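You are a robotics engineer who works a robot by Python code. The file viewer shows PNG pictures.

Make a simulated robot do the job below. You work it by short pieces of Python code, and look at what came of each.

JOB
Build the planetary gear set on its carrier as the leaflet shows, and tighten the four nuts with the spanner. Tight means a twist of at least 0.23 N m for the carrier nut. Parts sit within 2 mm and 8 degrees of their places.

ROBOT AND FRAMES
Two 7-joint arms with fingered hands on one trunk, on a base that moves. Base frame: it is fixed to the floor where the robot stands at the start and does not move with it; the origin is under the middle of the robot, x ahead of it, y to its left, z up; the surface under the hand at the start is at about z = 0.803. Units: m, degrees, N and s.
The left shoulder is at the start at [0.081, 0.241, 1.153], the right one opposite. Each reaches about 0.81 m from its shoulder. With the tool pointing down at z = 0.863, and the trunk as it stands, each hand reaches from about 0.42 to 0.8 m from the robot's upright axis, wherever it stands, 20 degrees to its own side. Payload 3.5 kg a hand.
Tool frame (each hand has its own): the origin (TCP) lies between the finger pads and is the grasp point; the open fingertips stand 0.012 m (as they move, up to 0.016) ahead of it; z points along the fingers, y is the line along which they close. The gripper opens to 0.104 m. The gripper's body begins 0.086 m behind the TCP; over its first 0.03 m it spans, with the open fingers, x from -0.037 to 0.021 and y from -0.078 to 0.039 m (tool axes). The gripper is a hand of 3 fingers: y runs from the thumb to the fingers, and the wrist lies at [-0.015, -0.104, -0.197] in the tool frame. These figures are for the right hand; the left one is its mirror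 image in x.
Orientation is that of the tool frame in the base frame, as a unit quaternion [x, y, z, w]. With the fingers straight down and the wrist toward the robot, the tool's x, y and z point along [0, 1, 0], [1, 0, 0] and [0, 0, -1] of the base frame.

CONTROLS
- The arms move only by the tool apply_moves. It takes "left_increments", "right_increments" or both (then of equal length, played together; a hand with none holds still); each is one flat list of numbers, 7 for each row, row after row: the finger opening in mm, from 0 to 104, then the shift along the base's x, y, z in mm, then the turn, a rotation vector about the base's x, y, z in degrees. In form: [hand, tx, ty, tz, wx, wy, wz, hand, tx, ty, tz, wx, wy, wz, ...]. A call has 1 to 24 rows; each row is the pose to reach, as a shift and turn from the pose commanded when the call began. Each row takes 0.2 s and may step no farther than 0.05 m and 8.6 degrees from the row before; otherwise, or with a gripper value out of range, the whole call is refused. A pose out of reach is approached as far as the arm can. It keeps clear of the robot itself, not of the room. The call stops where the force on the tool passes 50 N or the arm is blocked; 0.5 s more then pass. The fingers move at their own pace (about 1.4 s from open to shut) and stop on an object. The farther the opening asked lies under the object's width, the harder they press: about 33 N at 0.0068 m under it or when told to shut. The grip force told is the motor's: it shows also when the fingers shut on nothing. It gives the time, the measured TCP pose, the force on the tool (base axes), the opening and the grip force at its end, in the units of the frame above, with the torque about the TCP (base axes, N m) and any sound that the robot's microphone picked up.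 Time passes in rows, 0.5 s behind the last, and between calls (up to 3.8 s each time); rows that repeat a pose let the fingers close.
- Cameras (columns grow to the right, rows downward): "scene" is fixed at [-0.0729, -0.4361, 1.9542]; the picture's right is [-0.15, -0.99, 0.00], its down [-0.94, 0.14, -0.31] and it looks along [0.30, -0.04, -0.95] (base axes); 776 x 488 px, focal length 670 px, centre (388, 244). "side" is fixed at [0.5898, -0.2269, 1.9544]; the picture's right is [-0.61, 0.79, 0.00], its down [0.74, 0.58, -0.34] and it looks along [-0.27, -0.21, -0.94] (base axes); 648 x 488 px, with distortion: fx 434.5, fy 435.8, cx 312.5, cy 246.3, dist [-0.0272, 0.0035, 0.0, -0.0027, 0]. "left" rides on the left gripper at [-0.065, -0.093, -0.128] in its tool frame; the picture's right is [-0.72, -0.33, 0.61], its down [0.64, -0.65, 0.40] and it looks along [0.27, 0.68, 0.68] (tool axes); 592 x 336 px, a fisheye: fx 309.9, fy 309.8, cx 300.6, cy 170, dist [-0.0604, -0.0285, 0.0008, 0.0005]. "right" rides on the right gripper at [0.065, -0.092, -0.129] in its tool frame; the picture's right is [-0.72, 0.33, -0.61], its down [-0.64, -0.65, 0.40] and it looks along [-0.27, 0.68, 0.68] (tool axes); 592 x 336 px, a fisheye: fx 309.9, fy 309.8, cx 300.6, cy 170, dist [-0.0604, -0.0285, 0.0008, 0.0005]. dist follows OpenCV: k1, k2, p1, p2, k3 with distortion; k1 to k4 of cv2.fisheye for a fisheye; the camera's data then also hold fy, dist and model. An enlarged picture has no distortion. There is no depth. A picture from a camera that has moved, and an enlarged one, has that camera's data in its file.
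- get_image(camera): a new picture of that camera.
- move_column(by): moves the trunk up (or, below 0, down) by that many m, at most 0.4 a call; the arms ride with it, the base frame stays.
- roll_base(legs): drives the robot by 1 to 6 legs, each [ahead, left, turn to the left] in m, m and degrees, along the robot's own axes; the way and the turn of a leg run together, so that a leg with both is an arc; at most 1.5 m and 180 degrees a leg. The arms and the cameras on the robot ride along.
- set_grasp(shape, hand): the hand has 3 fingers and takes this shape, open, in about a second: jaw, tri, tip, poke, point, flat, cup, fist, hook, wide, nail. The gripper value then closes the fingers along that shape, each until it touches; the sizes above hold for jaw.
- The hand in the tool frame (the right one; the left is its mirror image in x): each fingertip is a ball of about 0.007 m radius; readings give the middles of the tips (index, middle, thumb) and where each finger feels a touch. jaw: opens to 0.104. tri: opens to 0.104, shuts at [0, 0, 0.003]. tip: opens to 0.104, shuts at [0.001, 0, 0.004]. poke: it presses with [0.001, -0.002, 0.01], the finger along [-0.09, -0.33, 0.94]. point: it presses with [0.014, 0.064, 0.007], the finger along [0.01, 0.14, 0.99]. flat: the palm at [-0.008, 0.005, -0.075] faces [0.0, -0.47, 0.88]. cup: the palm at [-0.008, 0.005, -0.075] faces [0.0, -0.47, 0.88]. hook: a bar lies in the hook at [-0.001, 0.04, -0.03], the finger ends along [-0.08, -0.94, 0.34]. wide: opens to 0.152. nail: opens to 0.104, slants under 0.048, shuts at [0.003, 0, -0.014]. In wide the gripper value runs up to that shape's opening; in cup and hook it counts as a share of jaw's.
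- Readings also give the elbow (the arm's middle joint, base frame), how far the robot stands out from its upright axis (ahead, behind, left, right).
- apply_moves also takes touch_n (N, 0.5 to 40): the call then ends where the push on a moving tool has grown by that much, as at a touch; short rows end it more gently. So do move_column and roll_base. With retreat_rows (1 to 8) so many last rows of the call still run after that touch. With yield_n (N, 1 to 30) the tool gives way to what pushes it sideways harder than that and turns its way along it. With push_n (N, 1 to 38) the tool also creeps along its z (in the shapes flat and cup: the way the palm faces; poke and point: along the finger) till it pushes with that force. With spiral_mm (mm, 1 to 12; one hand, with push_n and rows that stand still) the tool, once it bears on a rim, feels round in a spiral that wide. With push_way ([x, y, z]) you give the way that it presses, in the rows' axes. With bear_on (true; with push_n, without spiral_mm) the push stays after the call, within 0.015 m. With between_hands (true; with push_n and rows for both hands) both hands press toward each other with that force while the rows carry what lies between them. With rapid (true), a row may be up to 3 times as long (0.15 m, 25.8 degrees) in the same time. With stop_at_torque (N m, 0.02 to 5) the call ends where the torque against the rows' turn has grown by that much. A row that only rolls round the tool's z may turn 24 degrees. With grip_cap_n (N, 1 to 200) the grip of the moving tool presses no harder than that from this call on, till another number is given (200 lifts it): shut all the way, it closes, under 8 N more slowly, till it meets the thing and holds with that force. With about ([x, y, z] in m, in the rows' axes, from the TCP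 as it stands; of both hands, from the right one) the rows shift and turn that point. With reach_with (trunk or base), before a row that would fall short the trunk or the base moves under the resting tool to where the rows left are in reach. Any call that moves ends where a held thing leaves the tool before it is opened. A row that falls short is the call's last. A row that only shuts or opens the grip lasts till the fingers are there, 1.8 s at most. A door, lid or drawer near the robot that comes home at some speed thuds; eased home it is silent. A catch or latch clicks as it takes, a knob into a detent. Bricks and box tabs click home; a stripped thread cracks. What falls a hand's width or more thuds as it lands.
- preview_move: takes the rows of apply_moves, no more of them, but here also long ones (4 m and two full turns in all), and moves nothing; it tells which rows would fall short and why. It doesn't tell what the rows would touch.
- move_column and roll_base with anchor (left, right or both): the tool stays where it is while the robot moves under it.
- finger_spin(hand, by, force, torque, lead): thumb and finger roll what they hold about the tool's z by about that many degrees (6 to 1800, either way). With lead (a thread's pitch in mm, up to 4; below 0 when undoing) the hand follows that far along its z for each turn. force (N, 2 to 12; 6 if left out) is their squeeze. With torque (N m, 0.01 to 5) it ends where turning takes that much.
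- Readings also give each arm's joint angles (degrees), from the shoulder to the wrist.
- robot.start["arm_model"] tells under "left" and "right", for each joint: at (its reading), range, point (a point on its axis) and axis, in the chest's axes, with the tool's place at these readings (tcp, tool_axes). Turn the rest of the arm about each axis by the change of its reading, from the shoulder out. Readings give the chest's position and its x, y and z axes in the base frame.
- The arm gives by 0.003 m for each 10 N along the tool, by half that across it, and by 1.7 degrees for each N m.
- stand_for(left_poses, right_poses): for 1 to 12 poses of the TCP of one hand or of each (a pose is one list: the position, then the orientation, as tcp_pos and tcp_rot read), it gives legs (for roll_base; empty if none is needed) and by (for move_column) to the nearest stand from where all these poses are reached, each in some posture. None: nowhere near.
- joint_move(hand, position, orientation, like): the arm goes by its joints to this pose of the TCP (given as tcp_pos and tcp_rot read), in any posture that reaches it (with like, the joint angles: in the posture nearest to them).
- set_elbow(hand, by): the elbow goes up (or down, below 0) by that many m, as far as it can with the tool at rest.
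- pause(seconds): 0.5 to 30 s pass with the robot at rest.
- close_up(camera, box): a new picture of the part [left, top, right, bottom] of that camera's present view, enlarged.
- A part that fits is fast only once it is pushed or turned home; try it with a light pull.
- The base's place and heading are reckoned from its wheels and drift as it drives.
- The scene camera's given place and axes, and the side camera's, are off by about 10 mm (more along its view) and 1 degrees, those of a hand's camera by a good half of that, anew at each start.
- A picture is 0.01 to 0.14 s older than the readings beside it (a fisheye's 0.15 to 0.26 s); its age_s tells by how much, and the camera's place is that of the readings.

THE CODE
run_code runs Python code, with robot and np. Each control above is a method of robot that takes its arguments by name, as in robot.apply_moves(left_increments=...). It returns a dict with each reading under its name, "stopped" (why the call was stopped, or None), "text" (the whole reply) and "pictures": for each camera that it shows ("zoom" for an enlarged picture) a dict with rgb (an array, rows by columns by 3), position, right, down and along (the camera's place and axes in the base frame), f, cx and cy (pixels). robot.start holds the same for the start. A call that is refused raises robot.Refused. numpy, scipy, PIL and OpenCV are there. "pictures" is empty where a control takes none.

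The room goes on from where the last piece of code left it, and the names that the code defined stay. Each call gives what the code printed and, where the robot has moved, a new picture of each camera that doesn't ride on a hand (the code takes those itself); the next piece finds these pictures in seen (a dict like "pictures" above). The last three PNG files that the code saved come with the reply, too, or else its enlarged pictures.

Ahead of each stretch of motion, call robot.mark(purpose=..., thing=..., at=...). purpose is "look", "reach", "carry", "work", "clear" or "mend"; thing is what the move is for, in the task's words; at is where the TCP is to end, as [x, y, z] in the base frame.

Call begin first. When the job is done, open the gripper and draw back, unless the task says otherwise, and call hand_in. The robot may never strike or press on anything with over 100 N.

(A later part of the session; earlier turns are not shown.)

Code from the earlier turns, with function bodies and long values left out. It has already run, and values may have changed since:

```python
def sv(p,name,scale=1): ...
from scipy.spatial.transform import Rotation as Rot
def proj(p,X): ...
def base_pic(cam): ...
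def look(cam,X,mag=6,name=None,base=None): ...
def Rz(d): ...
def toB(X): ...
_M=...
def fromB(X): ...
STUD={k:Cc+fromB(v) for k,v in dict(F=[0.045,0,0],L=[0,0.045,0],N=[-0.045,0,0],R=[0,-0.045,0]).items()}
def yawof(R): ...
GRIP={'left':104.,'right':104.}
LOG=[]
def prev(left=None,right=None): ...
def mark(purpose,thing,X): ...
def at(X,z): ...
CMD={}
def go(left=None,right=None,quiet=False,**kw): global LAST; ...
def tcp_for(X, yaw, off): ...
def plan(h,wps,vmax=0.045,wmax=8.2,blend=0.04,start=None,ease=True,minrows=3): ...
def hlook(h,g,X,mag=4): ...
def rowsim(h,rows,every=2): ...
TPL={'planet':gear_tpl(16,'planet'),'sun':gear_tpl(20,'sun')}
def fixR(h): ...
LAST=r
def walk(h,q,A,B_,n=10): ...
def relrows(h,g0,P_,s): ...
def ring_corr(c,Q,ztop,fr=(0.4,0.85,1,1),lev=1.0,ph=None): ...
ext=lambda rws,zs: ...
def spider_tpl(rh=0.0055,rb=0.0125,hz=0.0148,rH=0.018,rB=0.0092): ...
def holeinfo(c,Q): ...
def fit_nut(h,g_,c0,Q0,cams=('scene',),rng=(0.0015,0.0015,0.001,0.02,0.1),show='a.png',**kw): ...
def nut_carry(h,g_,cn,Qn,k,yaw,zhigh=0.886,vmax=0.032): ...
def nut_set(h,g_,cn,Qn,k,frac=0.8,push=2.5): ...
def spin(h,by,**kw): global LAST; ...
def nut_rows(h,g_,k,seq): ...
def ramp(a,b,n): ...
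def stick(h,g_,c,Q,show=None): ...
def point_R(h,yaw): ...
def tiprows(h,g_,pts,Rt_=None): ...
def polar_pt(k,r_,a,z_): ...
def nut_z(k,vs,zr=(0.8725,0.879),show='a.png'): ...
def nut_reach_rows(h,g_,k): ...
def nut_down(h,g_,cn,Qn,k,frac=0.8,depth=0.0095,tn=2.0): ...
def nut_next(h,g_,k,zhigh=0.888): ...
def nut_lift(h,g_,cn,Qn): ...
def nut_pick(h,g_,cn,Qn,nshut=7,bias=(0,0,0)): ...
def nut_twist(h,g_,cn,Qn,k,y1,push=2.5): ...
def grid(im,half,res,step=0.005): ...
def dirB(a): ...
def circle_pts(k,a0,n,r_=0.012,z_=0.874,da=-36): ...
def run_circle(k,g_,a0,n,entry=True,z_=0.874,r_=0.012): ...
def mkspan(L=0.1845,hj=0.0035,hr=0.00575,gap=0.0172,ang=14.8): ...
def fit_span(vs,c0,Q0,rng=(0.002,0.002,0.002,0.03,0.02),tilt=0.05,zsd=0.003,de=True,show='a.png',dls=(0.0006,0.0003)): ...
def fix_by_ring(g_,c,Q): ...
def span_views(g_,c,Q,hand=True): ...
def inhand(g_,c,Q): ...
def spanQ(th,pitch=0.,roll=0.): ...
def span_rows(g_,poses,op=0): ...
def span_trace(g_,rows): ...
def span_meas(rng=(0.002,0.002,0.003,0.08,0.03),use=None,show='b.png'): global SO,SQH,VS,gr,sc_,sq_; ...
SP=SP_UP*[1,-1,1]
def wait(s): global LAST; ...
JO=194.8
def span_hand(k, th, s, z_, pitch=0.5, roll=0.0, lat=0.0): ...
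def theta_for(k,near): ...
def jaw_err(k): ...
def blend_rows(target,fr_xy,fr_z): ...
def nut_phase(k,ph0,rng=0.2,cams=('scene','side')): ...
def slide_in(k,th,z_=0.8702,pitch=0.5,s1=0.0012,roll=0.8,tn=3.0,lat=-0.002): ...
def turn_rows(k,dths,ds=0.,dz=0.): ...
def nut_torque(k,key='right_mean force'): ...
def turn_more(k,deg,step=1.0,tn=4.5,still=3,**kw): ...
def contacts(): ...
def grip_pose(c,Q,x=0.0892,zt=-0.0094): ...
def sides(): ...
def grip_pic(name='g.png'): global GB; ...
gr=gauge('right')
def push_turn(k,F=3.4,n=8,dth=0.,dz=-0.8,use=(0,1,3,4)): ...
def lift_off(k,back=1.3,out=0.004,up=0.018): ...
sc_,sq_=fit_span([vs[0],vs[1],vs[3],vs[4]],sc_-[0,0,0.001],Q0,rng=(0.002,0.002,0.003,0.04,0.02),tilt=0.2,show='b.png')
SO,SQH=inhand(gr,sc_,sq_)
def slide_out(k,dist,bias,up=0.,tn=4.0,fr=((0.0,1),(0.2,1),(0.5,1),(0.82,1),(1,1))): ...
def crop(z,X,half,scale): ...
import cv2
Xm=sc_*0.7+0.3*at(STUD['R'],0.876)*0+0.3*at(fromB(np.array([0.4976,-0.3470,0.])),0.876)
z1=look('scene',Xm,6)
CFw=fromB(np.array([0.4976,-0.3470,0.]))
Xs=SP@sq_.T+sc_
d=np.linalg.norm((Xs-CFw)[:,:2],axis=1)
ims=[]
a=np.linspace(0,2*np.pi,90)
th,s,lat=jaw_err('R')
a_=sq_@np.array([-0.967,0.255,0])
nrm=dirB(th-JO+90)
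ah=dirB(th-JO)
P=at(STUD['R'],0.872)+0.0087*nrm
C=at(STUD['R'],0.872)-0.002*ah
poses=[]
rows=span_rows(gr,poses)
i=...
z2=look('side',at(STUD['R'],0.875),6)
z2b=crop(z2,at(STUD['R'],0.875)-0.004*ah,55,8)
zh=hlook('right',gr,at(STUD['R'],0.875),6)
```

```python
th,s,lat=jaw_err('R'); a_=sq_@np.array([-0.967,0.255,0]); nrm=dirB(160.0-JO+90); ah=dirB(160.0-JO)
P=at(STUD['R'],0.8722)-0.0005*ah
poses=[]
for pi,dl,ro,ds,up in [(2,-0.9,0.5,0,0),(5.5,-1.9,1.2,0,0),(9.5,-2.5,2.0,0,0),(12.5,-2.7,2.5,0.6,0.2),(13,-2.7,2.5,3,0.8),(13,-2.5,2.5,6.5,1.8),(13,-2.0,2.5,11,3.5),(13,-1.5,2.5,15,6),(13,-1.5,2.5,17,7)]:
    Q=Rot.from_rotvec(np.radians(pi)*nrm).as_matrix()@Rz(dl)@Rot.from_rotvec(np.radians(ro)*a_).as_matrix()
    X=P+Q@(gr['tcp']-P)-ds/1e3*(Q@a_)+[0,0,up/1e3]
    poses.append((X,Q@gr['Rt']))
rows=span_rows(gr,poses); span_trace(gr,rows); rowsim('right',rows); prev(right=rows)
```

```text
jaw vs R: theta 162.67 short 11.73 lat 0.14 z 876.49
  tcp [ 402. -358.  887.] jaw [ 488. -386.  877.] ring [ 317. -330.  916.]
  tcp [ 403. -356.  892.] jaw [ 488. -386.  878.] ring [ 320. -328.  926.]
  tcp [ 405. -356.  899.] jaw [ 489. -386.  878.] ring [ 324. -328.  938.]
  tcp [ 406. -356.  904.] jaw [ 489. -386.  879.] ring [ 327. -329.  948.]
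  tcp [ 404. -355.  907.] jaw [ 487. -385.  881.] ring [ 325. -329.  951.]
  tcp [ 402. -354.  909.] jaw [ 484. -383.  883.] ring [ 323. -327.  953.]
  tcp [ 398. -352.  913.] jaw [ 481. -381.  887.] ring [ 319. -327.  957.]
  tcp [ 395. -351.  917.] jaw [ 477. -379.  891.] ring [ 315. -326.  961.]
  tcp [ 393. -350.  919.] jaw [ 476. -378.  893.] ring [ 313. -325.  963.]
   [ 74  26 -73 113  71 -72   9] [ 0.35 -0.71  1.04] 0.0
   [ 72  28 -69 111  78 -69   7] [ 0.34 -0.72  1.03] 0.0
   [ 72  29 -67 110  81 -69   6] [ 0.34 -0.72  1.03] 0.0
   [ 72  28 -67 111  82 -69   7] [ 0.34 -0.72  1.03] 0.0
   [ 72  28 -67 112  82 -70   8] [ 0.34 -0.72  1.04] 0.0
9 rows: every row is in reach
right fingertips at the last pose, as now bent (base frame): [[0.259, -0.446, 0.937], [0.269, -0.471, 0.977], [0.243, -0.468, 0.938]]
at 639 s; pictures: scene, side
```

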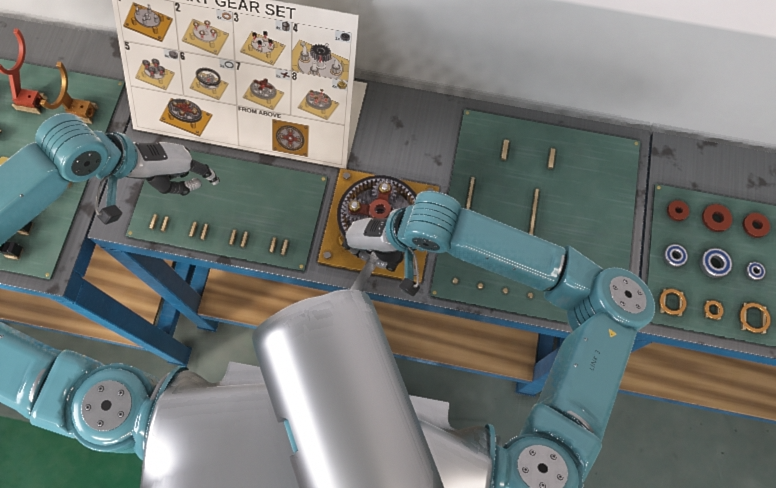

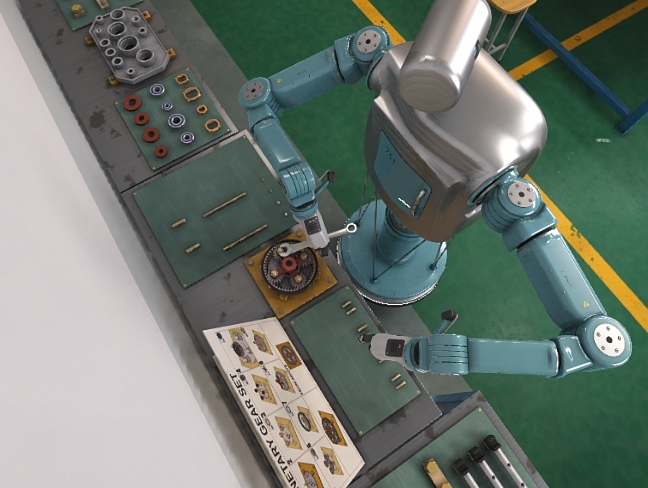

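```python
mark('mend','spanner',poses[-1][0]); go(right=rows,touch_n=5.0); contacts()
if LAST['stopped']: fixR('right')
span_meas(rng=(0.005,0.005,0.008,0.07,0.10),use=[0,1,3,4]); jaw_err('R'); sides(); grip_pic()
```

```text
(resync)
  read-cmd [ 11.2  -6.7 -12.6]
right t=641.1 B=[ 404.2 -356.6  905.9] yaw=73.8 tilt=[ 3.4 15.5] F=[ 1.1 -0.9 -2.6] T=[-0.03  0.01 -0.02] open=9.7 gf=12.0 q=[71.3, 28.5, -67.0, 109.4, 82.1, -69.0, 5.0]
  > right_touch: [[0.0029, 0.0075, -0.0111], -, [-0.0003, -0.0103, -0.007]]
  > right joints allow a turn about the tool's z of: [170.0, -160.0]
  > stopped in row 7 (right hand): the force on the tool changed by as much as was asked; the commanded pose now lies on the row's line, as far along as the tool got
  STOPPED stopped in row 7 (right hand): the force on the tool changed by as much as was asked; the commanded pose now lies on the row's line, as far along as the tool got
  tips [[2.2, 12.5, -13.0], [2.2, -14.9, -13.8]] touch [[2.9, 7.5, -11.1], None, [-0.3, -10.3, -7.0]]
 gauge {'scene': 4, 'side': 4} rms px 0.13 TRUE [ 405.09 -355.85  905.38] yaw 73.81 | -read [ 2.9 -5.6 -3.8] -fk [ 1.5 -5.8 -3.1] -cmd [ 2.2 -5.7 -3.5]
 span jaw B [ 488.3  -385.87  879.05] ring [ 326.9 -329.7  948.7] theta 160.80 pitch 21.62 roll -9.19 [13, 79, 66, 42] 0.098
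 in hand: jaw [-92.14  -5.13   1.31] x [ 0.9929  0.0414 -0.1112] y [ 0.0636 -0.9769  0.2041]
  jaw vs R: theta 160.80 short 11.25 lat 0.08 z 879.05
  grip at x 93.3; mid-plane in tool z: centre -9.06 index side -10.79 thumb side -7.33
at 641 s; pictures: scene, side, b.png, g.png
```

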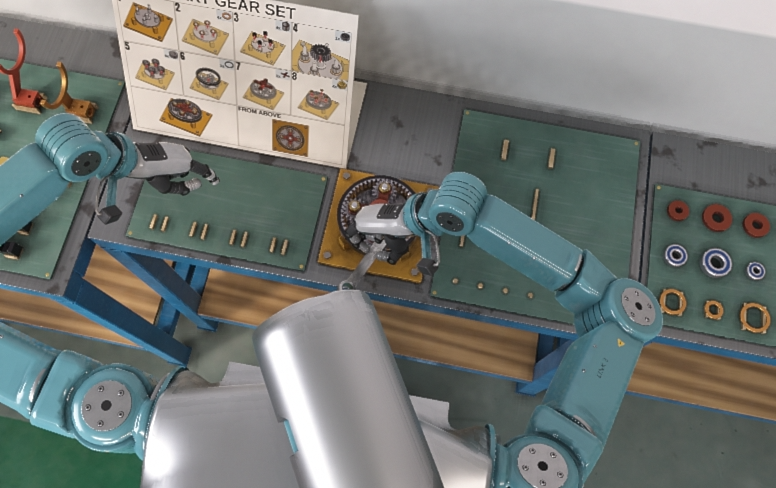

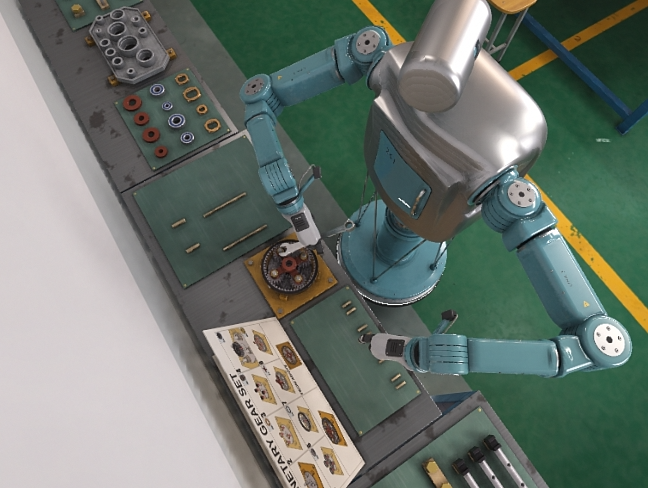

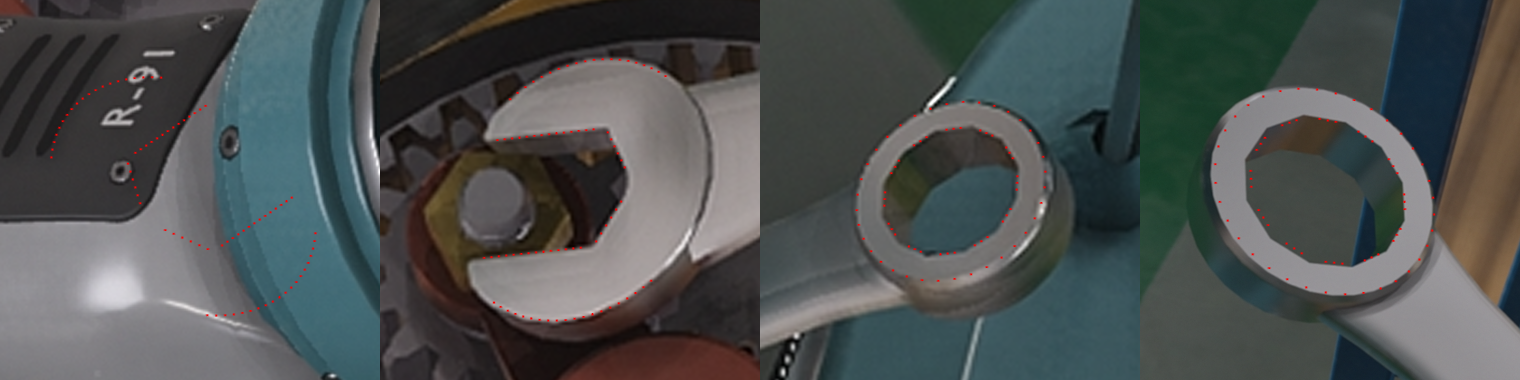

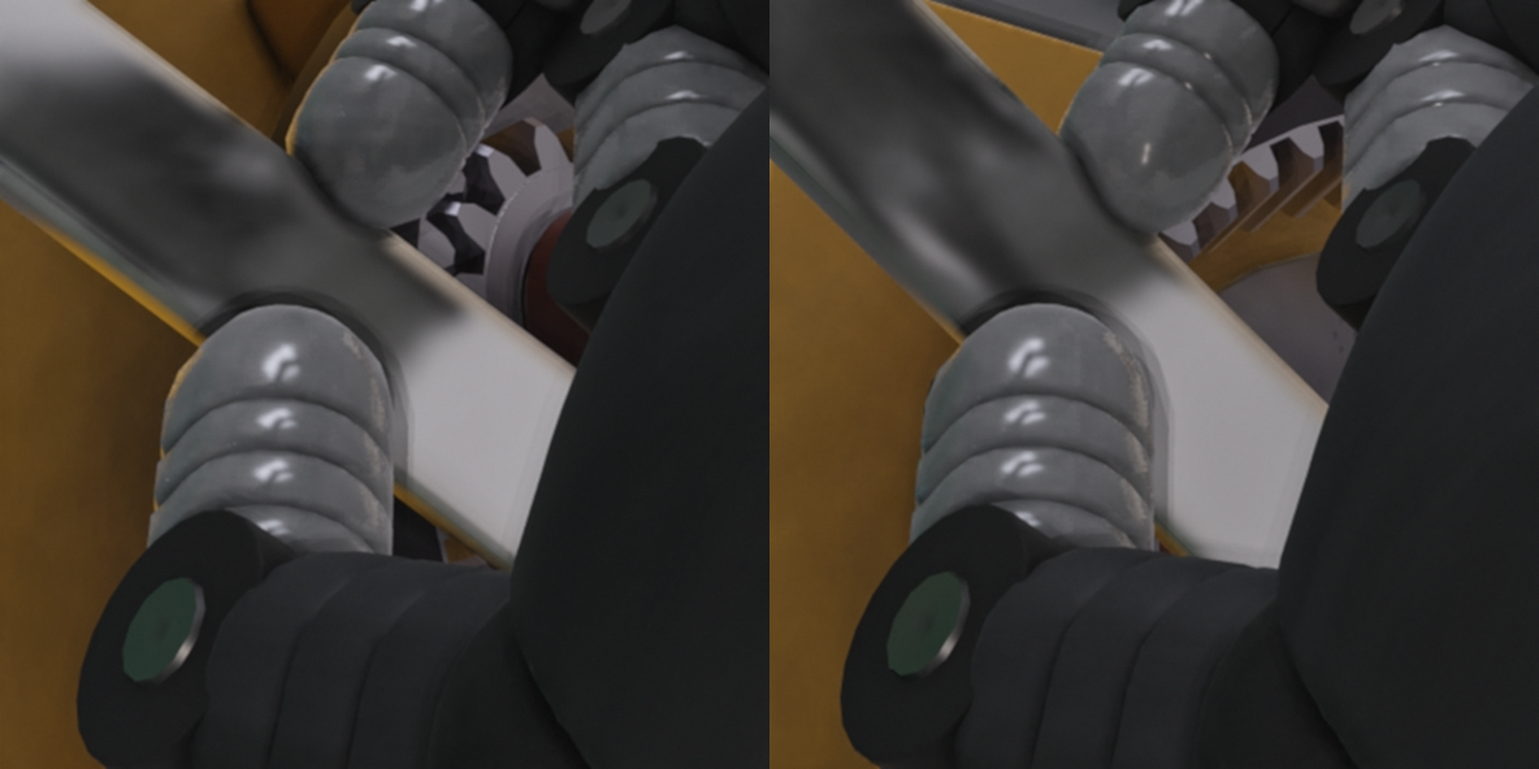

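```python
head=SP[(np.linalg.norm(SP[:,:2],axis=1)<0.03)&(np.linalg.norm(SP[:,:2],axis=1)>0.0165)][:,:2]
def hubgap(c,Q,R_=0.0191,top=0.880):
    best=1
    for zz in np.linspace(-0.0035,0.0035,8):
        X=np.c_[head,np.full(len(head),zz)]@Q.T+c; dr=np.linalg.norm((X-CFw)[:,:2],axis=1)-R_; dz=X[:,2]-top
        d=np.where((dr>0)&(dz>0),np.hypot(dr,dz),np.maximum(dr,dz)); best=min(best,d.min())
    return round(best*1e3,2)
def njaw(Q):
    n=toB(Q@np.array([-0.255,-0.967,0])); return round((np.degrees(np.arctan2(n[1],n[0]))-90+JO)%360,2),round(np.degrees(np.arcsin(n[2])),2)
print('eff theta, cock',njaw(sq_))
P=at(STUD['R'],0.8722)-0.0015*ah
for pi,dl in[(0,0),(0,1.7),(5,1.7),(9,1.7)]:
    Q=Rot.from_rotvec(np.radians(pi)*nrm).as_matrix()@Rz(dl); Qs=Q@sq_; c=P+Q@(sc_-P); a2=Qs@np.array([-0.967,0.255,0])
    print(pi,dl,njaw(Qs),[hubgap(c-d/1e3*a2,Qs) for d in(0,1,2,3,5,8,12)])
for i in range(2): nut_phase('R',-4.0,0.12,cams=('side',))
zh=hlook('right',gr,at(STUD['R'],0.875),6); sv(zh,'c.png',1.8)
z2=look('side',at(STUD['R'],0.875),6); sv(crop(z2,at(STUD['R'],0.875)-0.004*ah,65,7),'a.png')
```

```text
eff theta, cock (np.float64(158.15), np.float64(3.37))
0 0 (np.float64(158.15), np.float64(3.37)) [np.float64(1.03), np.float64(0.77), np.float64(0.53), np.float64(0.39), np.float64(0.34), np.float64(0.48), np.float64(0.75)]
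0 1.7 (np.float64(159.85), np.float64(3.37)) [np.float64(1.34), np.float64(1.11), np.float64(0.86), np.float64(0.71), np.float64(0.52), np.float64(0.58), np.float64(1.07)]
5 1.7 (np.float64(159.56), np.float64(3.35)) [np.float64(1.86), np.float64(1.71), np.float64(1.65), np.float64(1.57), np.float64(1.59), np.float64(1.8), np.float64(2.4)]
9 1.7 (np.float64(159.33), np.float64(3.31)) [np.float64(2.51), np.float64(2.44), np.float64(2.4), np.float64(2.36), np.float64(2.44), np.float64(2.71), np.float64(3.42)]
 nut R [-0.    0.05 -6.13] phase -4.97 ([44], 0.145)
 nut R [-0.02  0.02 -6.18] phase -5.08 ([43], 0.135)
at 641 s; pictures: c.png, a.png
```

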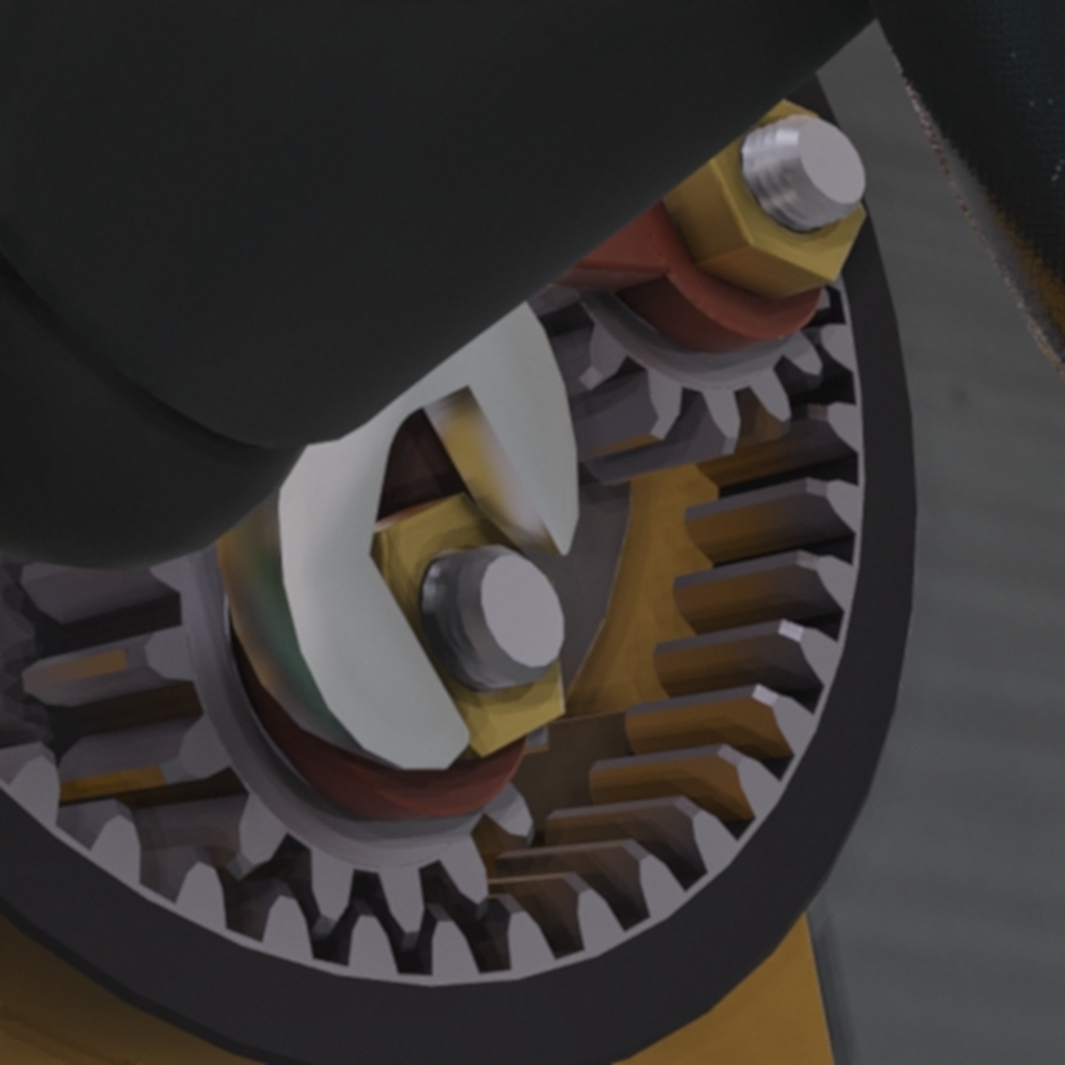

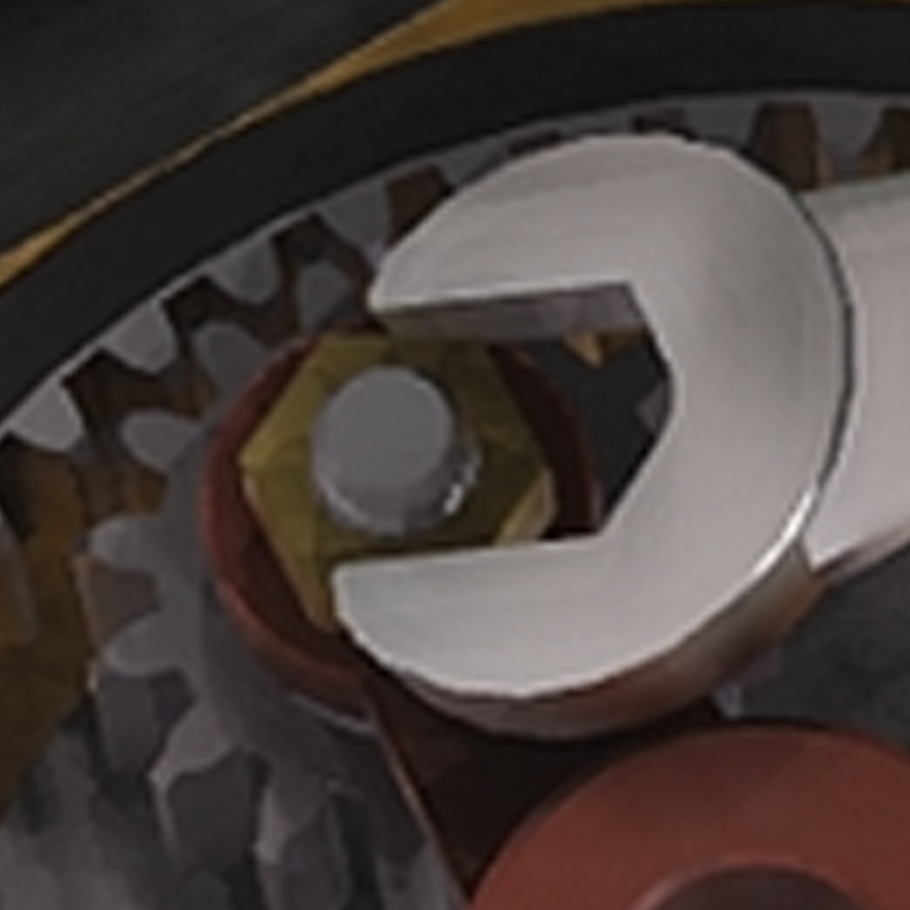

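```python
poses=[]
seq=[(2,0.6),(4.5,1.2),(7,1.7),(9,2.1),(9,2.6),(9,3.1),(9,2.7),(9,2.1),(9,1.5),(9,2.0)]
for pi,dl in seq:
    Q=Rot.from_rotvec(np.radians(pi)*nrm).as_matrix()@Rz(dl)
    poses.append((P+Q@(gr['tcp']-P),Q@gr['Rt']))
rows=span_rows(gr,poses); rowsim('right',rows,3)
way=dirB(152)*np.cos(np.radians(33))+np.array([0,0,np.sin(np.radians(33))])
mark('mend','spanner',poses[-1][0]+0.015*way); go(right=rows,push_n=2.0,push_way=[float(x) for x in way]); fixR('right'); contacts()
span_meas(rng=(0.006,0.006,0.008,0.08,0.10),use=[1,3,4]); jaw_err('R'); print(njaw(sq_)); sides(); grip_pic()
```

```text
[ 71  29 -66 108  85 -69   3] [ 0.34 -0.72  1.03] 0.0
   [ 70  29 -63 103  94 -70  -3] [ 0.34 -0.72  1.03] 0.0
   [ 70  29 -63 103  94 -70  -4] [ 0.34 -0.72  1.03] 0.0
   [ 70  29 -63 104  94 -70  -3] [ 0.34 -0.72  1.03] 0.0
  (resync)
  read-cmd [0.9 1.7 0.5]
right t=643.4 B=[ 409.9 -361.6  920.3] yaw=76.0 tilt=[ 8.3 23.1] F=[ 0.5 -1.5 -1.7] T=[-0.03  0.01 -0.02] open=9.8 gf=11.7 q=[69.4, 29.0, -62.6, 103.1, 94.2, -69.8, -4.0]
  > right_touch: [[0.0024, 0.0064, -0.0122], -, [0.0005, -0.0094, -0.0074]]
  > right joints allow a turn about the tool's z of: [210.0, -140.0]
  tips [[2.2, 12.5, -13.0], [2.2, -14.9, -13.8]] touch [[2.4, 6.4, -12.2], None, [0.5, -9.4, -7.4]]
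 gauge {'scene': 4, 'side': 4} rms px 0.16 TRUE [ 409.46 -361.24  920.53] yaw 76.02 | -read [ 1.7 -6.  -3.2] -fk [ 2.  -5.5 -2.7] -cmd [ 1.8 -5.7 -2.9]
 span jaw B [ 489.05 -386.47  881.1 ] ring [ 337.6 -341.   976.1] theta 163.29 pitch 29.50 roll -11.82 [71, 71, 51] 0.117
 in hand: jaw [-92.06  -6.98   1.25] x [ 0.9915  0.0634 -0.1132] y [ 0.0872 -0.9717  0.2193]
  jaw vs R: theta 163.29 short 10.28 lat 0.45 z 881.10
(np.float64(158.26), np.float64(3.91))
  grip at x 93.3; mid-plane in tool z: centre -9.32 index side -11.19 thumb side -7.46
at 643 s; pictures: scene, side, b.png, g.png
```

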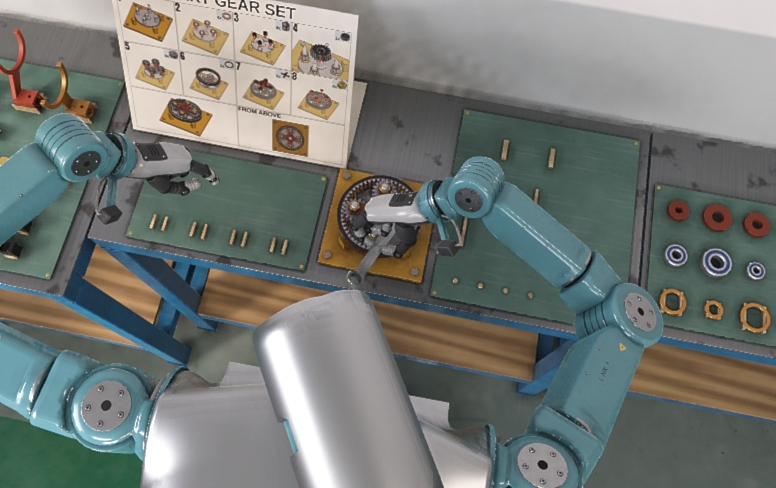

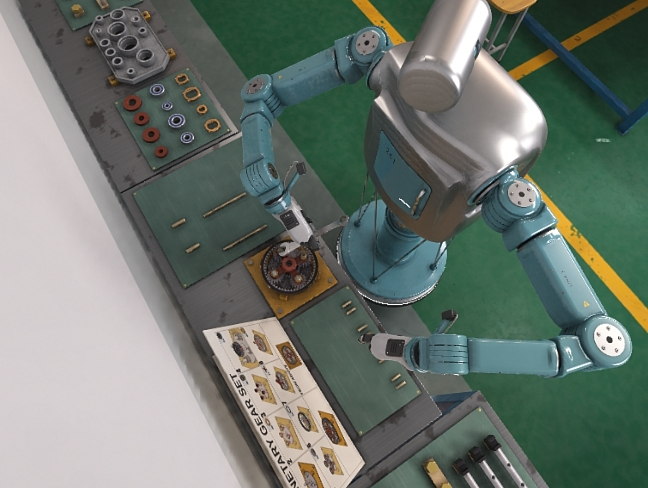

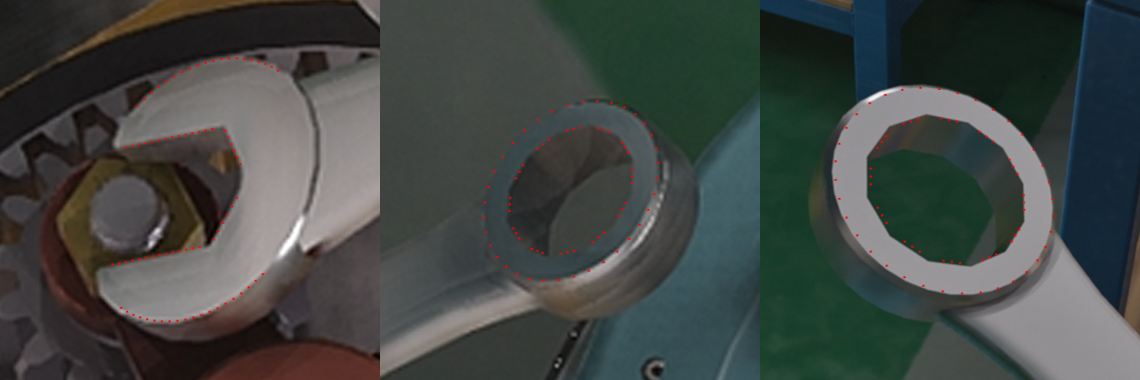

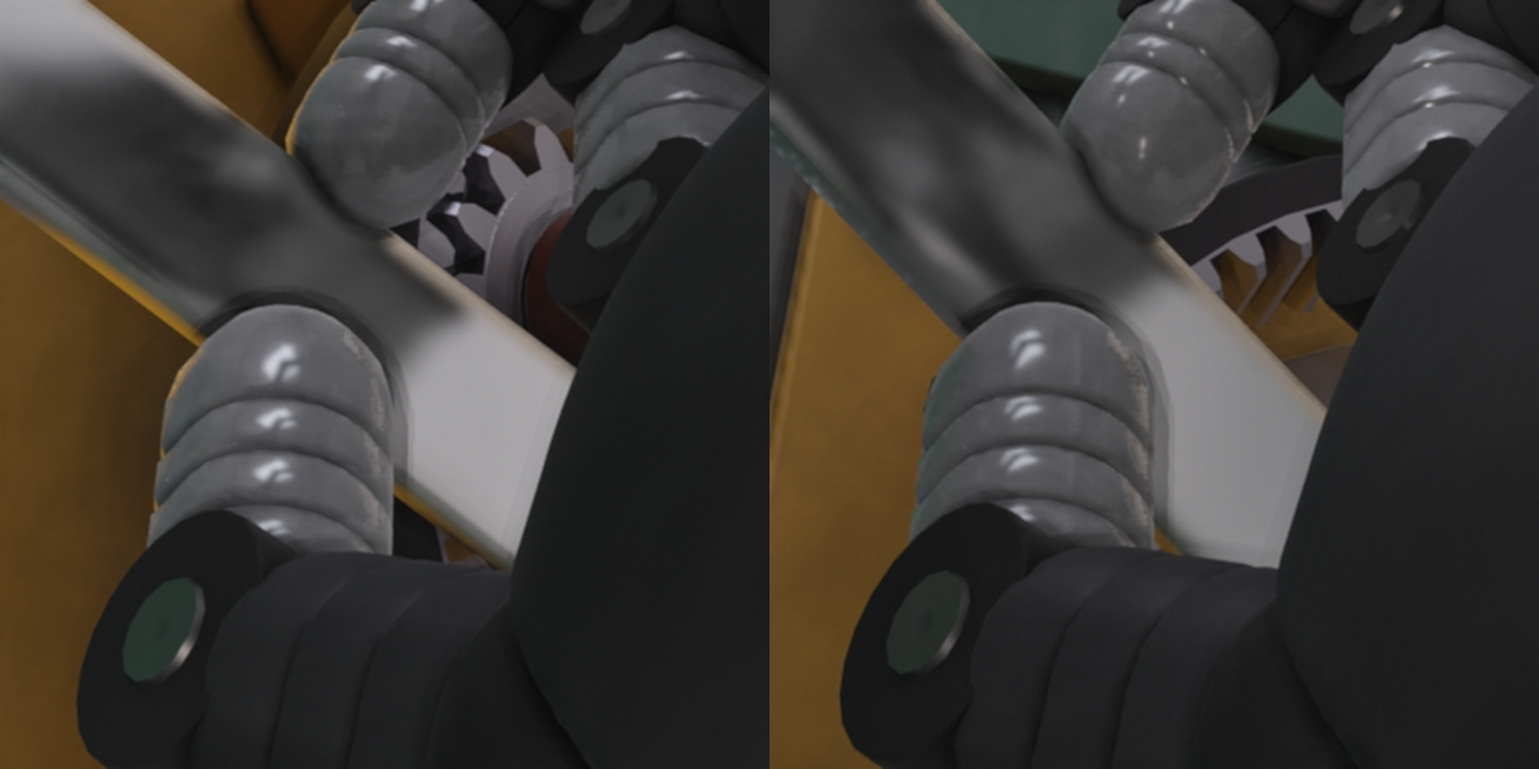

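```python
r=robot.get_image(camera='right'); print([k for k in r.keys()]); print(r['text'][:600])
for r in LOG[-30:]:
    T=np.array(r['right_ft_torque']); Rr=Rot.from_quat(r['right_tcp_rot']).as_matrix()
    print(r['clock'],'T tool',np.round(Rr.T@T,2),'F tool',np.round(Rr.T@np.array(r['right_wrist_force']),1),r['right_opening'],r['right_finger_force'],np.round(np.array(r['right_fingertips'])[[0,2]]*1e3,1).tolist())
```

```text
['stopped', 'text', 'taken', 'pictures']
taken
588.7 T tool [-0.01 -0.02 -0.01] F tool [-0.4 -0.1  1.3] 0.0108 5.3 [[3.5, 12.3, -13.8], [3.1, -15.5, -14.9]]
590.7 T tool [0.   0.01 0.  ] F tool [-0.2 -0.7  1.4] 0.0107 5.5 [[3.4, 11.2, -14.1], [1.8, -15.6, -14.8]]
591.8 T tool [-0.01 -0.02 -0.  ] F tool [ 0.3 -0.3 -0.9] 0.021 0.0 [[1.7, 16.8, -14.1], [2.1, -19.0, -15.2]]
593.9 T tool [0.   0.01 0.  ] F tool [-0.6 -0.1 -2.8] 0.013 10.1 [[4.1, 13.5, -12.8], [3.1, -14.9, -15.1]]
595.0 T tool [-0.04  0.    0.  ] F tool [0.1 0.7 0.2] 0.0121 10.0 [[4.1, 13.5, -12.8], [3.1, -14.9, -15.1]]
598.0 T tool [ 0.03 -0.02  0.03] F tool [ 0.  -0.4  1.1] 0.0121 10.1 [[4.1, 13.5, -12.8], [3.1, -14.9, -15.1]]
602.9 T tool [0. 0. 0.] F tool [-0.2 -0.6  0.7] 0.012 10.3 [[4.1, 13.5, -12.8], [3.6, -15.2, -14.7]]
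604.2 T tool [-0.01  0.01 -0.01] F tool [-0.6 -0.2  1.9] 0.012 9.6 [[4.1, 13.5, -12.8], [3.6, -15.2, -14.7]]
605.3 T tool [ 0.02  0.   -0.01] F tool [0.5 0.5 0.6] 0.012 10.4 [[2.8, 12.4, -13.0], [2.5, -15.5, -14.9]]
606.5 T tool [-0.   -0.01 -0.01] F tool [-0.7 -0.5  1.9] 0.012 9.9 [[4.2, 13.7, -12.5], [2.5, -15.5, -14.9]]
607.7 T tool [-0.01  0.01 -0.01] F tool [ 0.  -0.8  2. ] 0.012 10.0 [[4.2, 13.7, -12.5], [2.5, -15.5, -14.9]]
609.4 T tool [ 0.03 -0.03 -0.02] F tool [ 0.1 -0.2  0.6] 0.0119 10.6 [[4.2, 13.7, -12.5], [2.5, -15.5, -14.9]]
612.7 T tool [0.02 0.01 0.01] F tool [-0.2 -0.8  2.1] 0.0118 9.9 [[2.9, 13.1, -13.2], [2.5, -15.5, -14.9]]
614.5 T tool [ 0.   -0.03 -0.02] F tool [ 0.2 -0.   1.6] 0.0114 10.0 [[2.9, 13.1, -13.2], [1.9, -14.4, -14.9]]
619.2 T tool [-0.02  0.05 -0.04] F tool [ 0.5 -0.8  2.2] 0.0116 9.8 [[3.6, 13.8, -13.3], [3.7, -14.9, -14.9]]
620.3 T tool [ 0.    0.03 -0.05] F tool [-0.4  0.6  1.2] 0.0117 10.5 [[3.6, 13.8, -13.3], [3.7, -14.9, -14.9]]
622.2 T tool [ 0.02 -0.01 -0.04] F tool [ 0.2 -2.3  1.1] 0.0115 9.6 [[4.0, 11.9, -13.6], [2.9, -15.1, -14.2]]
624.9 T tool [-0.   -0.02 -0.  ] F tool [-0.3  0.2 -0.7] 0.0012 10.0 [[4.6, 4.2, -15.0], [3.5, -8.6, -16.4]]
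626.0 T tool [ 0.02  0.   -0.02] F tool [-0.2  1.3 -0.7] 0.0235 0.0 [[1.7, 18.8, -13.8], [2.0, -21.0, -15.7]]
628.1 T tool [ 0.06  0.03 -0.02] F tool [ 0.1 -0.3 -1.7] 0.0118 12.3 [[2.8, 12.5, -13.7], [3.2, -14.8, -15.9]]
629.3 T tool [ 0.05  0.02 -0.01] F tool [-0.1  0.2  2. ] 0.0109 11.4 [[2.8, 12.5, -13.7], [3.2, -14.8, -15.9]]
630.2 T tool [ 0.    0.02 -0.01] F tool [ 2.4 -1.7  1.8] 0.0104 11.8 [[3.2, 12.1, -12.5], [3.2, -14.8, -15.9]]
632.1 T tool [ 0.05 -0.    0.01] F tool [ 1.2 -3.6  2. ] 0.0106 11.7 [[3.2, 12.1, -12.5], [3.2, -14.8, -15.9]]
633.6 T tool [0.07 0.06 0.01] F tool [-0.2 -0.5  0.9] 0.0106 12.0 [[3.2, 12.1, -12.5], [3.2, -14.8, -15.9]]
634.9 T tool [0.01 0.08 0.05] F tool [-1.7 -0.1  1.9] 0.0102 12.0 [[3.2, 12.1, -12.5], [2.3, -14.8, -14.1]]
636.3 T tool [ 0.06 -0.   -0.02] F tool [-0.2 -0.4  1.5] 0.0101 11.5 [[3.2, 12.1, -12.5], [1.1, -15.0, -14.4]]
637.5 T tool [ 0.02 -0.   -0.01] F tool [-0.4 -0.5  1.6] 0.0103 11.6 [[3.2, 12.1, -12.5], [2.0, -14.5, -14.8]]
639.1 T tool [0.04 0.06 0.03] F tool [-1.2 -0.2  1.3] 0.0101 12.1 [[3.6, 11.4, -13.6], [2.2, -14.9, -13.8]]
641.1 T tool [ 0.03 -0.    0.03] F tool [-1.9 -0.5  2.2] 0.0097 12.0 [[2.2, 12.5, -13.0], [2.2, -14.9, -13.8]]
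643.4 T tool [0.02 0.   0.03] F tool [-1.5 -1.4  1.1] 0.0098 11.7 [[2.2, 12.5, -13.0], [2.2, -14.9, -13.8]]
at 643 s; pictures: none, as the robot has not moved
```

```python
for r in LOG[-29:]:
    t=r.get('right_touch'); 
    f=lambda v: None if v is None else np.round(np.array(v)*1e3,1).tolist()
    Rr=Rot.from_quat(r['right_tcp_rot']).as_matrix(); y=toB(Rr[:,1]); x=toB(Rr[:,0])
    print(r['clock'],'hand pitch %.1f index side up %.1f'%(np.degrees(x[2]),np.degrees(y[2])),None if t is None else (f(t[0]),f(t[2])))
print(np.round(SQH,3),np.round(SO*1e3,2))
```

```text
590.7 hand pitch 0.1 index side up 0.4 ([2.7, 7.1, -12.8], [2.5, -9.8, -7.8])
591.8 hand pitch 0.1 index side up 0.4 None
593.9 hand pitch -0.0 index side up 2.0 ([0.4, 7.7, -8.1], [0.5, -10.6, -8.5])
595.0 hand pitch -0.0 index side up 2.0 ([1.2, 7.8, -7.6], [1.1, -10.0, -7.8])
598.0 hand pitch 0.0 index side up 1.9 ([0.1, 7.9, -7.5], [1.1, -10.3, -8.4])
602.9 hand pitch 1.2 index side up -0.3 ([0.0, 7.8, -8.6], [-0.1, -9.9, -7.5])
604.2 hand pitch 3.5 index side up 2.0 ([-0.3, 7.9, -7.9], [0.1, -9.4, -6.9])
605.3 hand pitch 3.5 index side up 2.7 ([0.0, 7.1, -7.5], [-0.7, -9.5, -7.0])
606.5 hand pitch 4.4 index side up 2.9 ([-1.4, 7.0, -7.1], [-0.3, -10.5, -8.3])
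607.7 hand pitch 4.1 index side up 3.4 ([-1.9, 8.5, -7.3], [-0.1, -10.1, -6.7])
609.4 hand pitch 4.8 index side up 3.5 ([-0.7, 7.7, -7.3], [-1.5, -9.9, -6.9])
612.7 hand pitch 4.4 index side up 3.4 ([-1.5, 7.3, -7.9], [-0.7, -9.6, -6.6])
614.5 hand pitch 4.4 index side up 3.4 ([-0.9, 7.2, -6.6], [-1.0, -8.9, -8.5])
619.2 hand pitch 4.7 index side up 3.5 ([-1.2, 8.3, -7.5], [-0.3, -10.5, -7.1])
620.3 hand pitch 4.5 index side up 3.5 ([-1.0, 8.1, -8.3], [0.8, -10.2, -6.4])
622.2 hand pitch 4.6 index side up 3.5 ([-0.9, 7.1, -7.9], [0.5, -10.7, -6.9])
624.9 hand pitch 4.8 index side up 3.4 None
626.0 hand pitch -9.1 index side up -1.5 None
628.1 hand pitch -9.0 index side up -1.6 ([1.6, 7.7, -9.8], [0.9, -9.5, -9.0])
629.3 hand pitch 2.6 index side up -1.4 ([1.2, 8.2, -9.6], [1.0, -9.4, -9.0])
630.2 hand pitch 2.6 index side up -1.7 ([1.0, 8.1, -10.0], [1.4, -10.3, -7.7])
632.1 hand pitch 2.5 index side up -1.8 ([1.2, 8.1, -8.5], [-0.5, -9.1, -8.5])
633.6 hand pitch 2.6 index side up -1.5 ([0.6, 8.0, -10.1], [0.7, -9.7, -8.8])
634.9 hand pitch 2.7 index side up -1.7 ([1.9, 7.0, -9.7], [0.3, -10.5, -7.9])
636.3 hand pitch 3.0 index side up -3.9 ([1.8, 6.8, -10.4], [-0.9, -9.7, -6.7])
637.5 hand pitch 3.3 index side up -3.4 ([1.1, 6.9, -10.5], [-0.8, -10.6, -6.5])
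639.1 hand pitch 3.9 index side up -7.3 ([2.3, 7.3, -10.9], [-1.0, -10.1, -6.6])
641.1 hand pitch 15.6 index side up -1.0 ([2.9, 7.5, -11.1], [-0.3, -10.3, -7.0])
643.4 hand pitch 23.7 index side up 2.5 ([2.4, 6.4, -12.2], [0.5, -9.4, -7.4])
[[ 0.992  0.087 -0.096]
 [ 0.063 -0.972 -0.227]
 [-0.113  0.219 -0.969]] [-92.06  -6.98   1.25]
at 643 s; pictures: none, as the robot has not moved
```

```python
ringpts=SP[SP[:,0]>0.1]; print(np.round(np.linalg.norm(ringpts[:,:2]-[0.1845,0],axis=1)*1e3,1).tolist())
```

```text
[9.3, 9.3, 9.3, 9.3, 9.3, 9.3, 9.3, 9.3, 9.3, 9.3, 9.3, 9.3, 9.3, 9.3, 9.3, 9.3, 9.3, 9.3, 9.3, 9.3, 9.3, 9.3, 9.3, 9.3, 9.3, 9.3, 9.3, 9.3, 9.3, 9.3, 9.3, 9.3, 9.3, 9.3, 9.3, 9.3, 13.2, 13.2, 13.2, 13.2, 13.2, 13.2, 13.2, 13.2, 13.2, 13.2, 13.2, 13.2, 13.2, 13.2, 13.2, 13.2, 13.2, 13.2, 13.2, 13.2, 13.2, 13.2, 13.2, 13.2, 13.2, 13.2, 13.2, 13.2, 13.2, 13.2, 13.2, 13.2, 13.2, 13.2, 13.2, 13.2]
at 643 s; pictures: none, as the robot has not moved
```

```python
RE=sc_+sq_@[0.1845,0,0]; RL=np.c_[-sq_[:,0],sq_[:,1],-sq_[:,2]]
print(np.round(toB(RE)*1e3,1),yawof(RL))
Xg=tcp_for(RE,RL,np.array([0.0025,-0.0005,0.0025])); Xp=Xg+0.035*sq_[:,2]
GRIP_save=GRIP['left']; GRIP['left']=104.
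via=fromB(np.array([0.385,-0.22,1.03]))
Rm=Rot.from_matrix(RL@CMD['left'][1].T).as_rotvec(); Rvia=Rot.from_rotvec(Rm*0.75).as_matrix()@CMD['left'][1]
rowsL=plan('left',[(via,Rvia,60),(Xp,RL,46)],blend=0.08); GRIP['left']=GRIP_save
print(np.round(rowsL,1)); rowsim('left',rowsL); prev(left=rowsL); print(np.round(toB(Xp)*1e3,1))
```

```text
[ 337.6 -341.   976.1] -113.98466773883146
[[ 101.    -7.6  -11.6    4.8    0.5    1.7   -3.2]
 [  94.9  -22.7  -34.9   14.5    1.4    5.1   -9.6]
 [  88.1  -39.5  -60.8   25.3    2.5    8.8  -16.7]
 [  81.3  -56.3  -86.6   36.1    3.6   12.6  -23.8]
 [  74.6  -73.2 -112.6   46.7    4.6   16.4  -30.9]
 [  67.8  -91.7 -140.8   55.7    5.7   20.1  -38. ]
 [  61.2 -113.2 -173.3   61.5    6.8   23.9  -45.1]
 [  55.1 -137.8 -210.1   61.5    7.7   27.3  -51.7]
 [  50.5 -162.5 -246.7   55.4    8.5   30.   -56.7]
 [  47.6 -178.6 -270.3   51.     9.    31.7  -59.9]
 [  46.3 -186.  -281.3   48.9    9.2   32.4  -61.3]
 [  46.  -187.7 -283.8   48.5    9.2   32.6  -61.7]]
   [100  81 -86 119  99 -67 -12] [0.15 0.17 1.16] 0.0
   [103  70 -84 116 108 -76 -15] [0.2  0.15 1.16] 0.0
   [104  57 -84 111 117 -83 -18] [0.27 0.12 1.17] 0.0
   [104  40 -83 104 124 -88 -21] [0.32 0.06 1.18] 0.0
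   [102  22 -84  95 128 -89 -22] [ 0.37 -0.03  1.17] 0.0
   [101  14 -85  89 129 -90 -24] [ 0.38 -0.07  1.16] 0.0
   [101  13 -85  88 129 -90 -24] [ 0.38 -0.08  1.16] 0.0
12 rows: every row is in reach
left fingertips at the last pose, as now bent (base frame): [[0.155, -0.484, 1.007], [0.234, -0.475, 1.058], [0.181, -0.473, 1.038]]
[ 350.7 -354.9 1008.5]
at 643 s; pictures: scene, side
```

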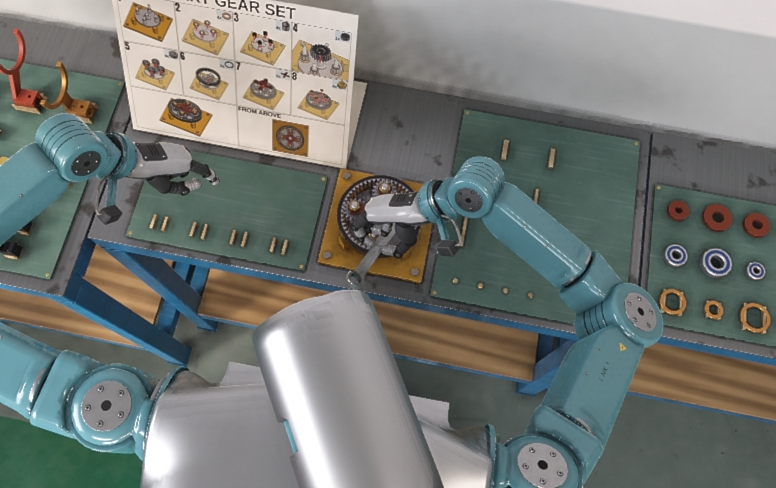

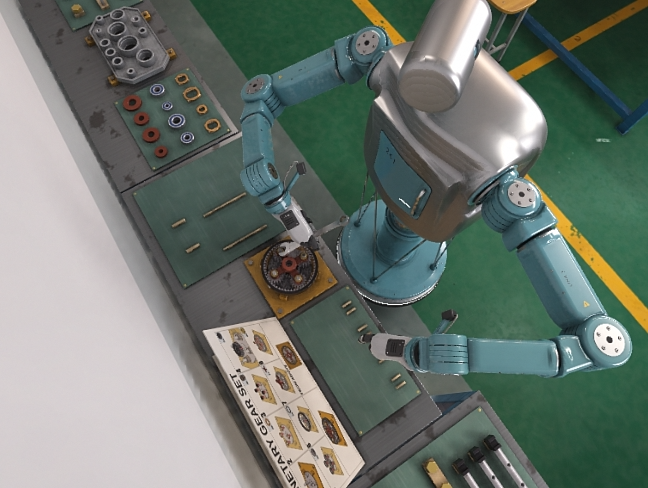

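```python
def hull(h,X,R):
    m=1 if h=='right' else -1
    g_=np.array(np.meshgrid(np.linspace(-0.028,0.024,4),np.linspace(-0.05,0.05,6),np.linspace(-0.086,0.011,6))).reshape(3,-1).T
    b=np.array(np.meshgrid(np.linspace(-0.037,0.021,4),np.linspace(-0.078,0.039,7),np.linspace(-0.135,-0.086,4))).reshape(3,-1).T
    P_=np.vstack([g_,b,[[-0.015,-0.104,-0.197],[-0.012,-0.07,-0.16],[0.065,-0.092,-0.129]]]); rr=np.r_[np.zeros(len(g_)+len(b)),0.05,0.045,0.03]
    return (P_*[m,1,1])@R.T+X,rr
def handgap(XL,RL_,XR,RR_):
    A,ra=hull('left',XL,RL_); B_,rb=hull('right',XR,RR_)
    return round(float((np.linalg.norm(A[:,None]-B_[None],axis=2)-ra[:,None]-rb[None]).min())*1e3)
GRIP['left']=104.
via=fromB(np.array([0.365,-0.22,1.025]))
rowsL=plan('left',[(via,Rvia,60),(Xp,RL,46)],blend=0.08); GRIP['left']=GRIP_save
p0,R0_=CMD['left']; e_=Xp-(p0+rowsL[-1,1:4]/1e3)
print([handgap(p0+e_+r_[1:4]/1e3,Rot.from_rotvec(np.radians(r_[4:])).as_matrix()@R0_,gr['tcp'],gr['Rt']) for r_ in rowsL],handgap(Xg,RL,gr['tcp'],gr['Rt']))
print(_M['left'][5].tolist())
```

```text
[222, 193, 163, 137, 114, 82, 51, 37, 33, 6, -7, -10] -1
[[-66.0, 170.0], [-23.0, 147.0], [-147.0, 147.0], [2.0, 144.0], [-164.0, 164.0], [-115.0, 115.0], [-172.0, 172.0]]
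at 643 s; pictures: none, as the robot has not moved
```

```python
def hull(h,X,R):
    m=1 if h=='right' else -1
    g_=np.array(np.meshgrid(np.linspace(-0.028,0.024,4),np.linspace(-0.05,0.05,6),np.linspace(-0.086,0.011,6))).reshape(3,-1).T
    b=np.array(np.meshgrid(np.linspace(-0.037,0.021,4),np.linspace(-0.078,0.039,7),np.linspace(-0.116,-0.086,3))).reshape(3,-1).T
    P_=np.vstack([g_,b,[[-0.015,-0.104,-0.197],[-0.012,-0.07,-0.16],[-0.01,-0.03,-0.125],[0.065,-0.092,-0.129]]]); rr=np.r_[np.zeros(len(g_)+len(b)),0.05,0.045,0.035,0.028]
    return (P_*[m,1,1])@R.T+X,rr
def handgap(XL,RL_,XR,RR_,v=False):
    A,ra=hull('left',XL,RL_); B_,rb=hull('right',XR,RR_); D=np.linalg.norm(A[:,None]-B_[None],axis=2)-ra[:,None]-rb[None]
    i,j=np.unravel_index(D.argmin(),D.shape)
    if v: print('   left',np.round(RL_.T@(A[i]-XL)*1e3),'right',np.round(RR_.T@(B_[j]-XR)*1e3))
    return round(float(D.min())*1e3)
for tl in(0,4,8):
    R_=Rot.from_rotvec(np.radians(tl)*sq_[:,0]).as_matrix()@RL
    Xg_=tcp_for(RE,R_,np.array([0.0025,-0.0005,0.0025]))
    print(tl,handgap(Xg_,R_,gr['tcp'],gr['Rt'],True),handgap(Xg_+0.02*sq_[:,2]+0.02*sq_[:,0],R_,gr['tcp'],gr['Rt'],True),handgap(Xg_+0.008*sq_[:,2]+0.035*sq_[:,0],R_,gr['tcp'],gr['Rt'],True))
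z=look('side',gr['tcp']+gr['Rt']@[0.03,-0.05,-0.09],3); sv(z,'a.png',1.5)
pl=base_pic('left'); sv(pl,'c.png',2)
```

```text
left [  18.   39. -116.] right [  65.  -92. -129.]
   left [  37.   39. -101.] right [  65.  -92. -129.]
   left [  37.   39. -116.] right [  65.  -92. -129.]
0 3 1 7
   left [  18.   39. -116.] right [  65.  -92. -129.]
   left [ 28.  50. -86.] right [  65.  -92. -129.]
   left [  37.   39. -116.] right [  65.  -92. -129.]
4 10 5 14
   left [  18.   39. -116.] right [  65.  -92. -129.]
   left [ 28.  50. -86.] right [  65.  -92. -129.]
   left [  37.   39. -116.] right [  65.  -92. -129.]
8 18 9 21
at 643 s; pictures: a.png, c.png
```

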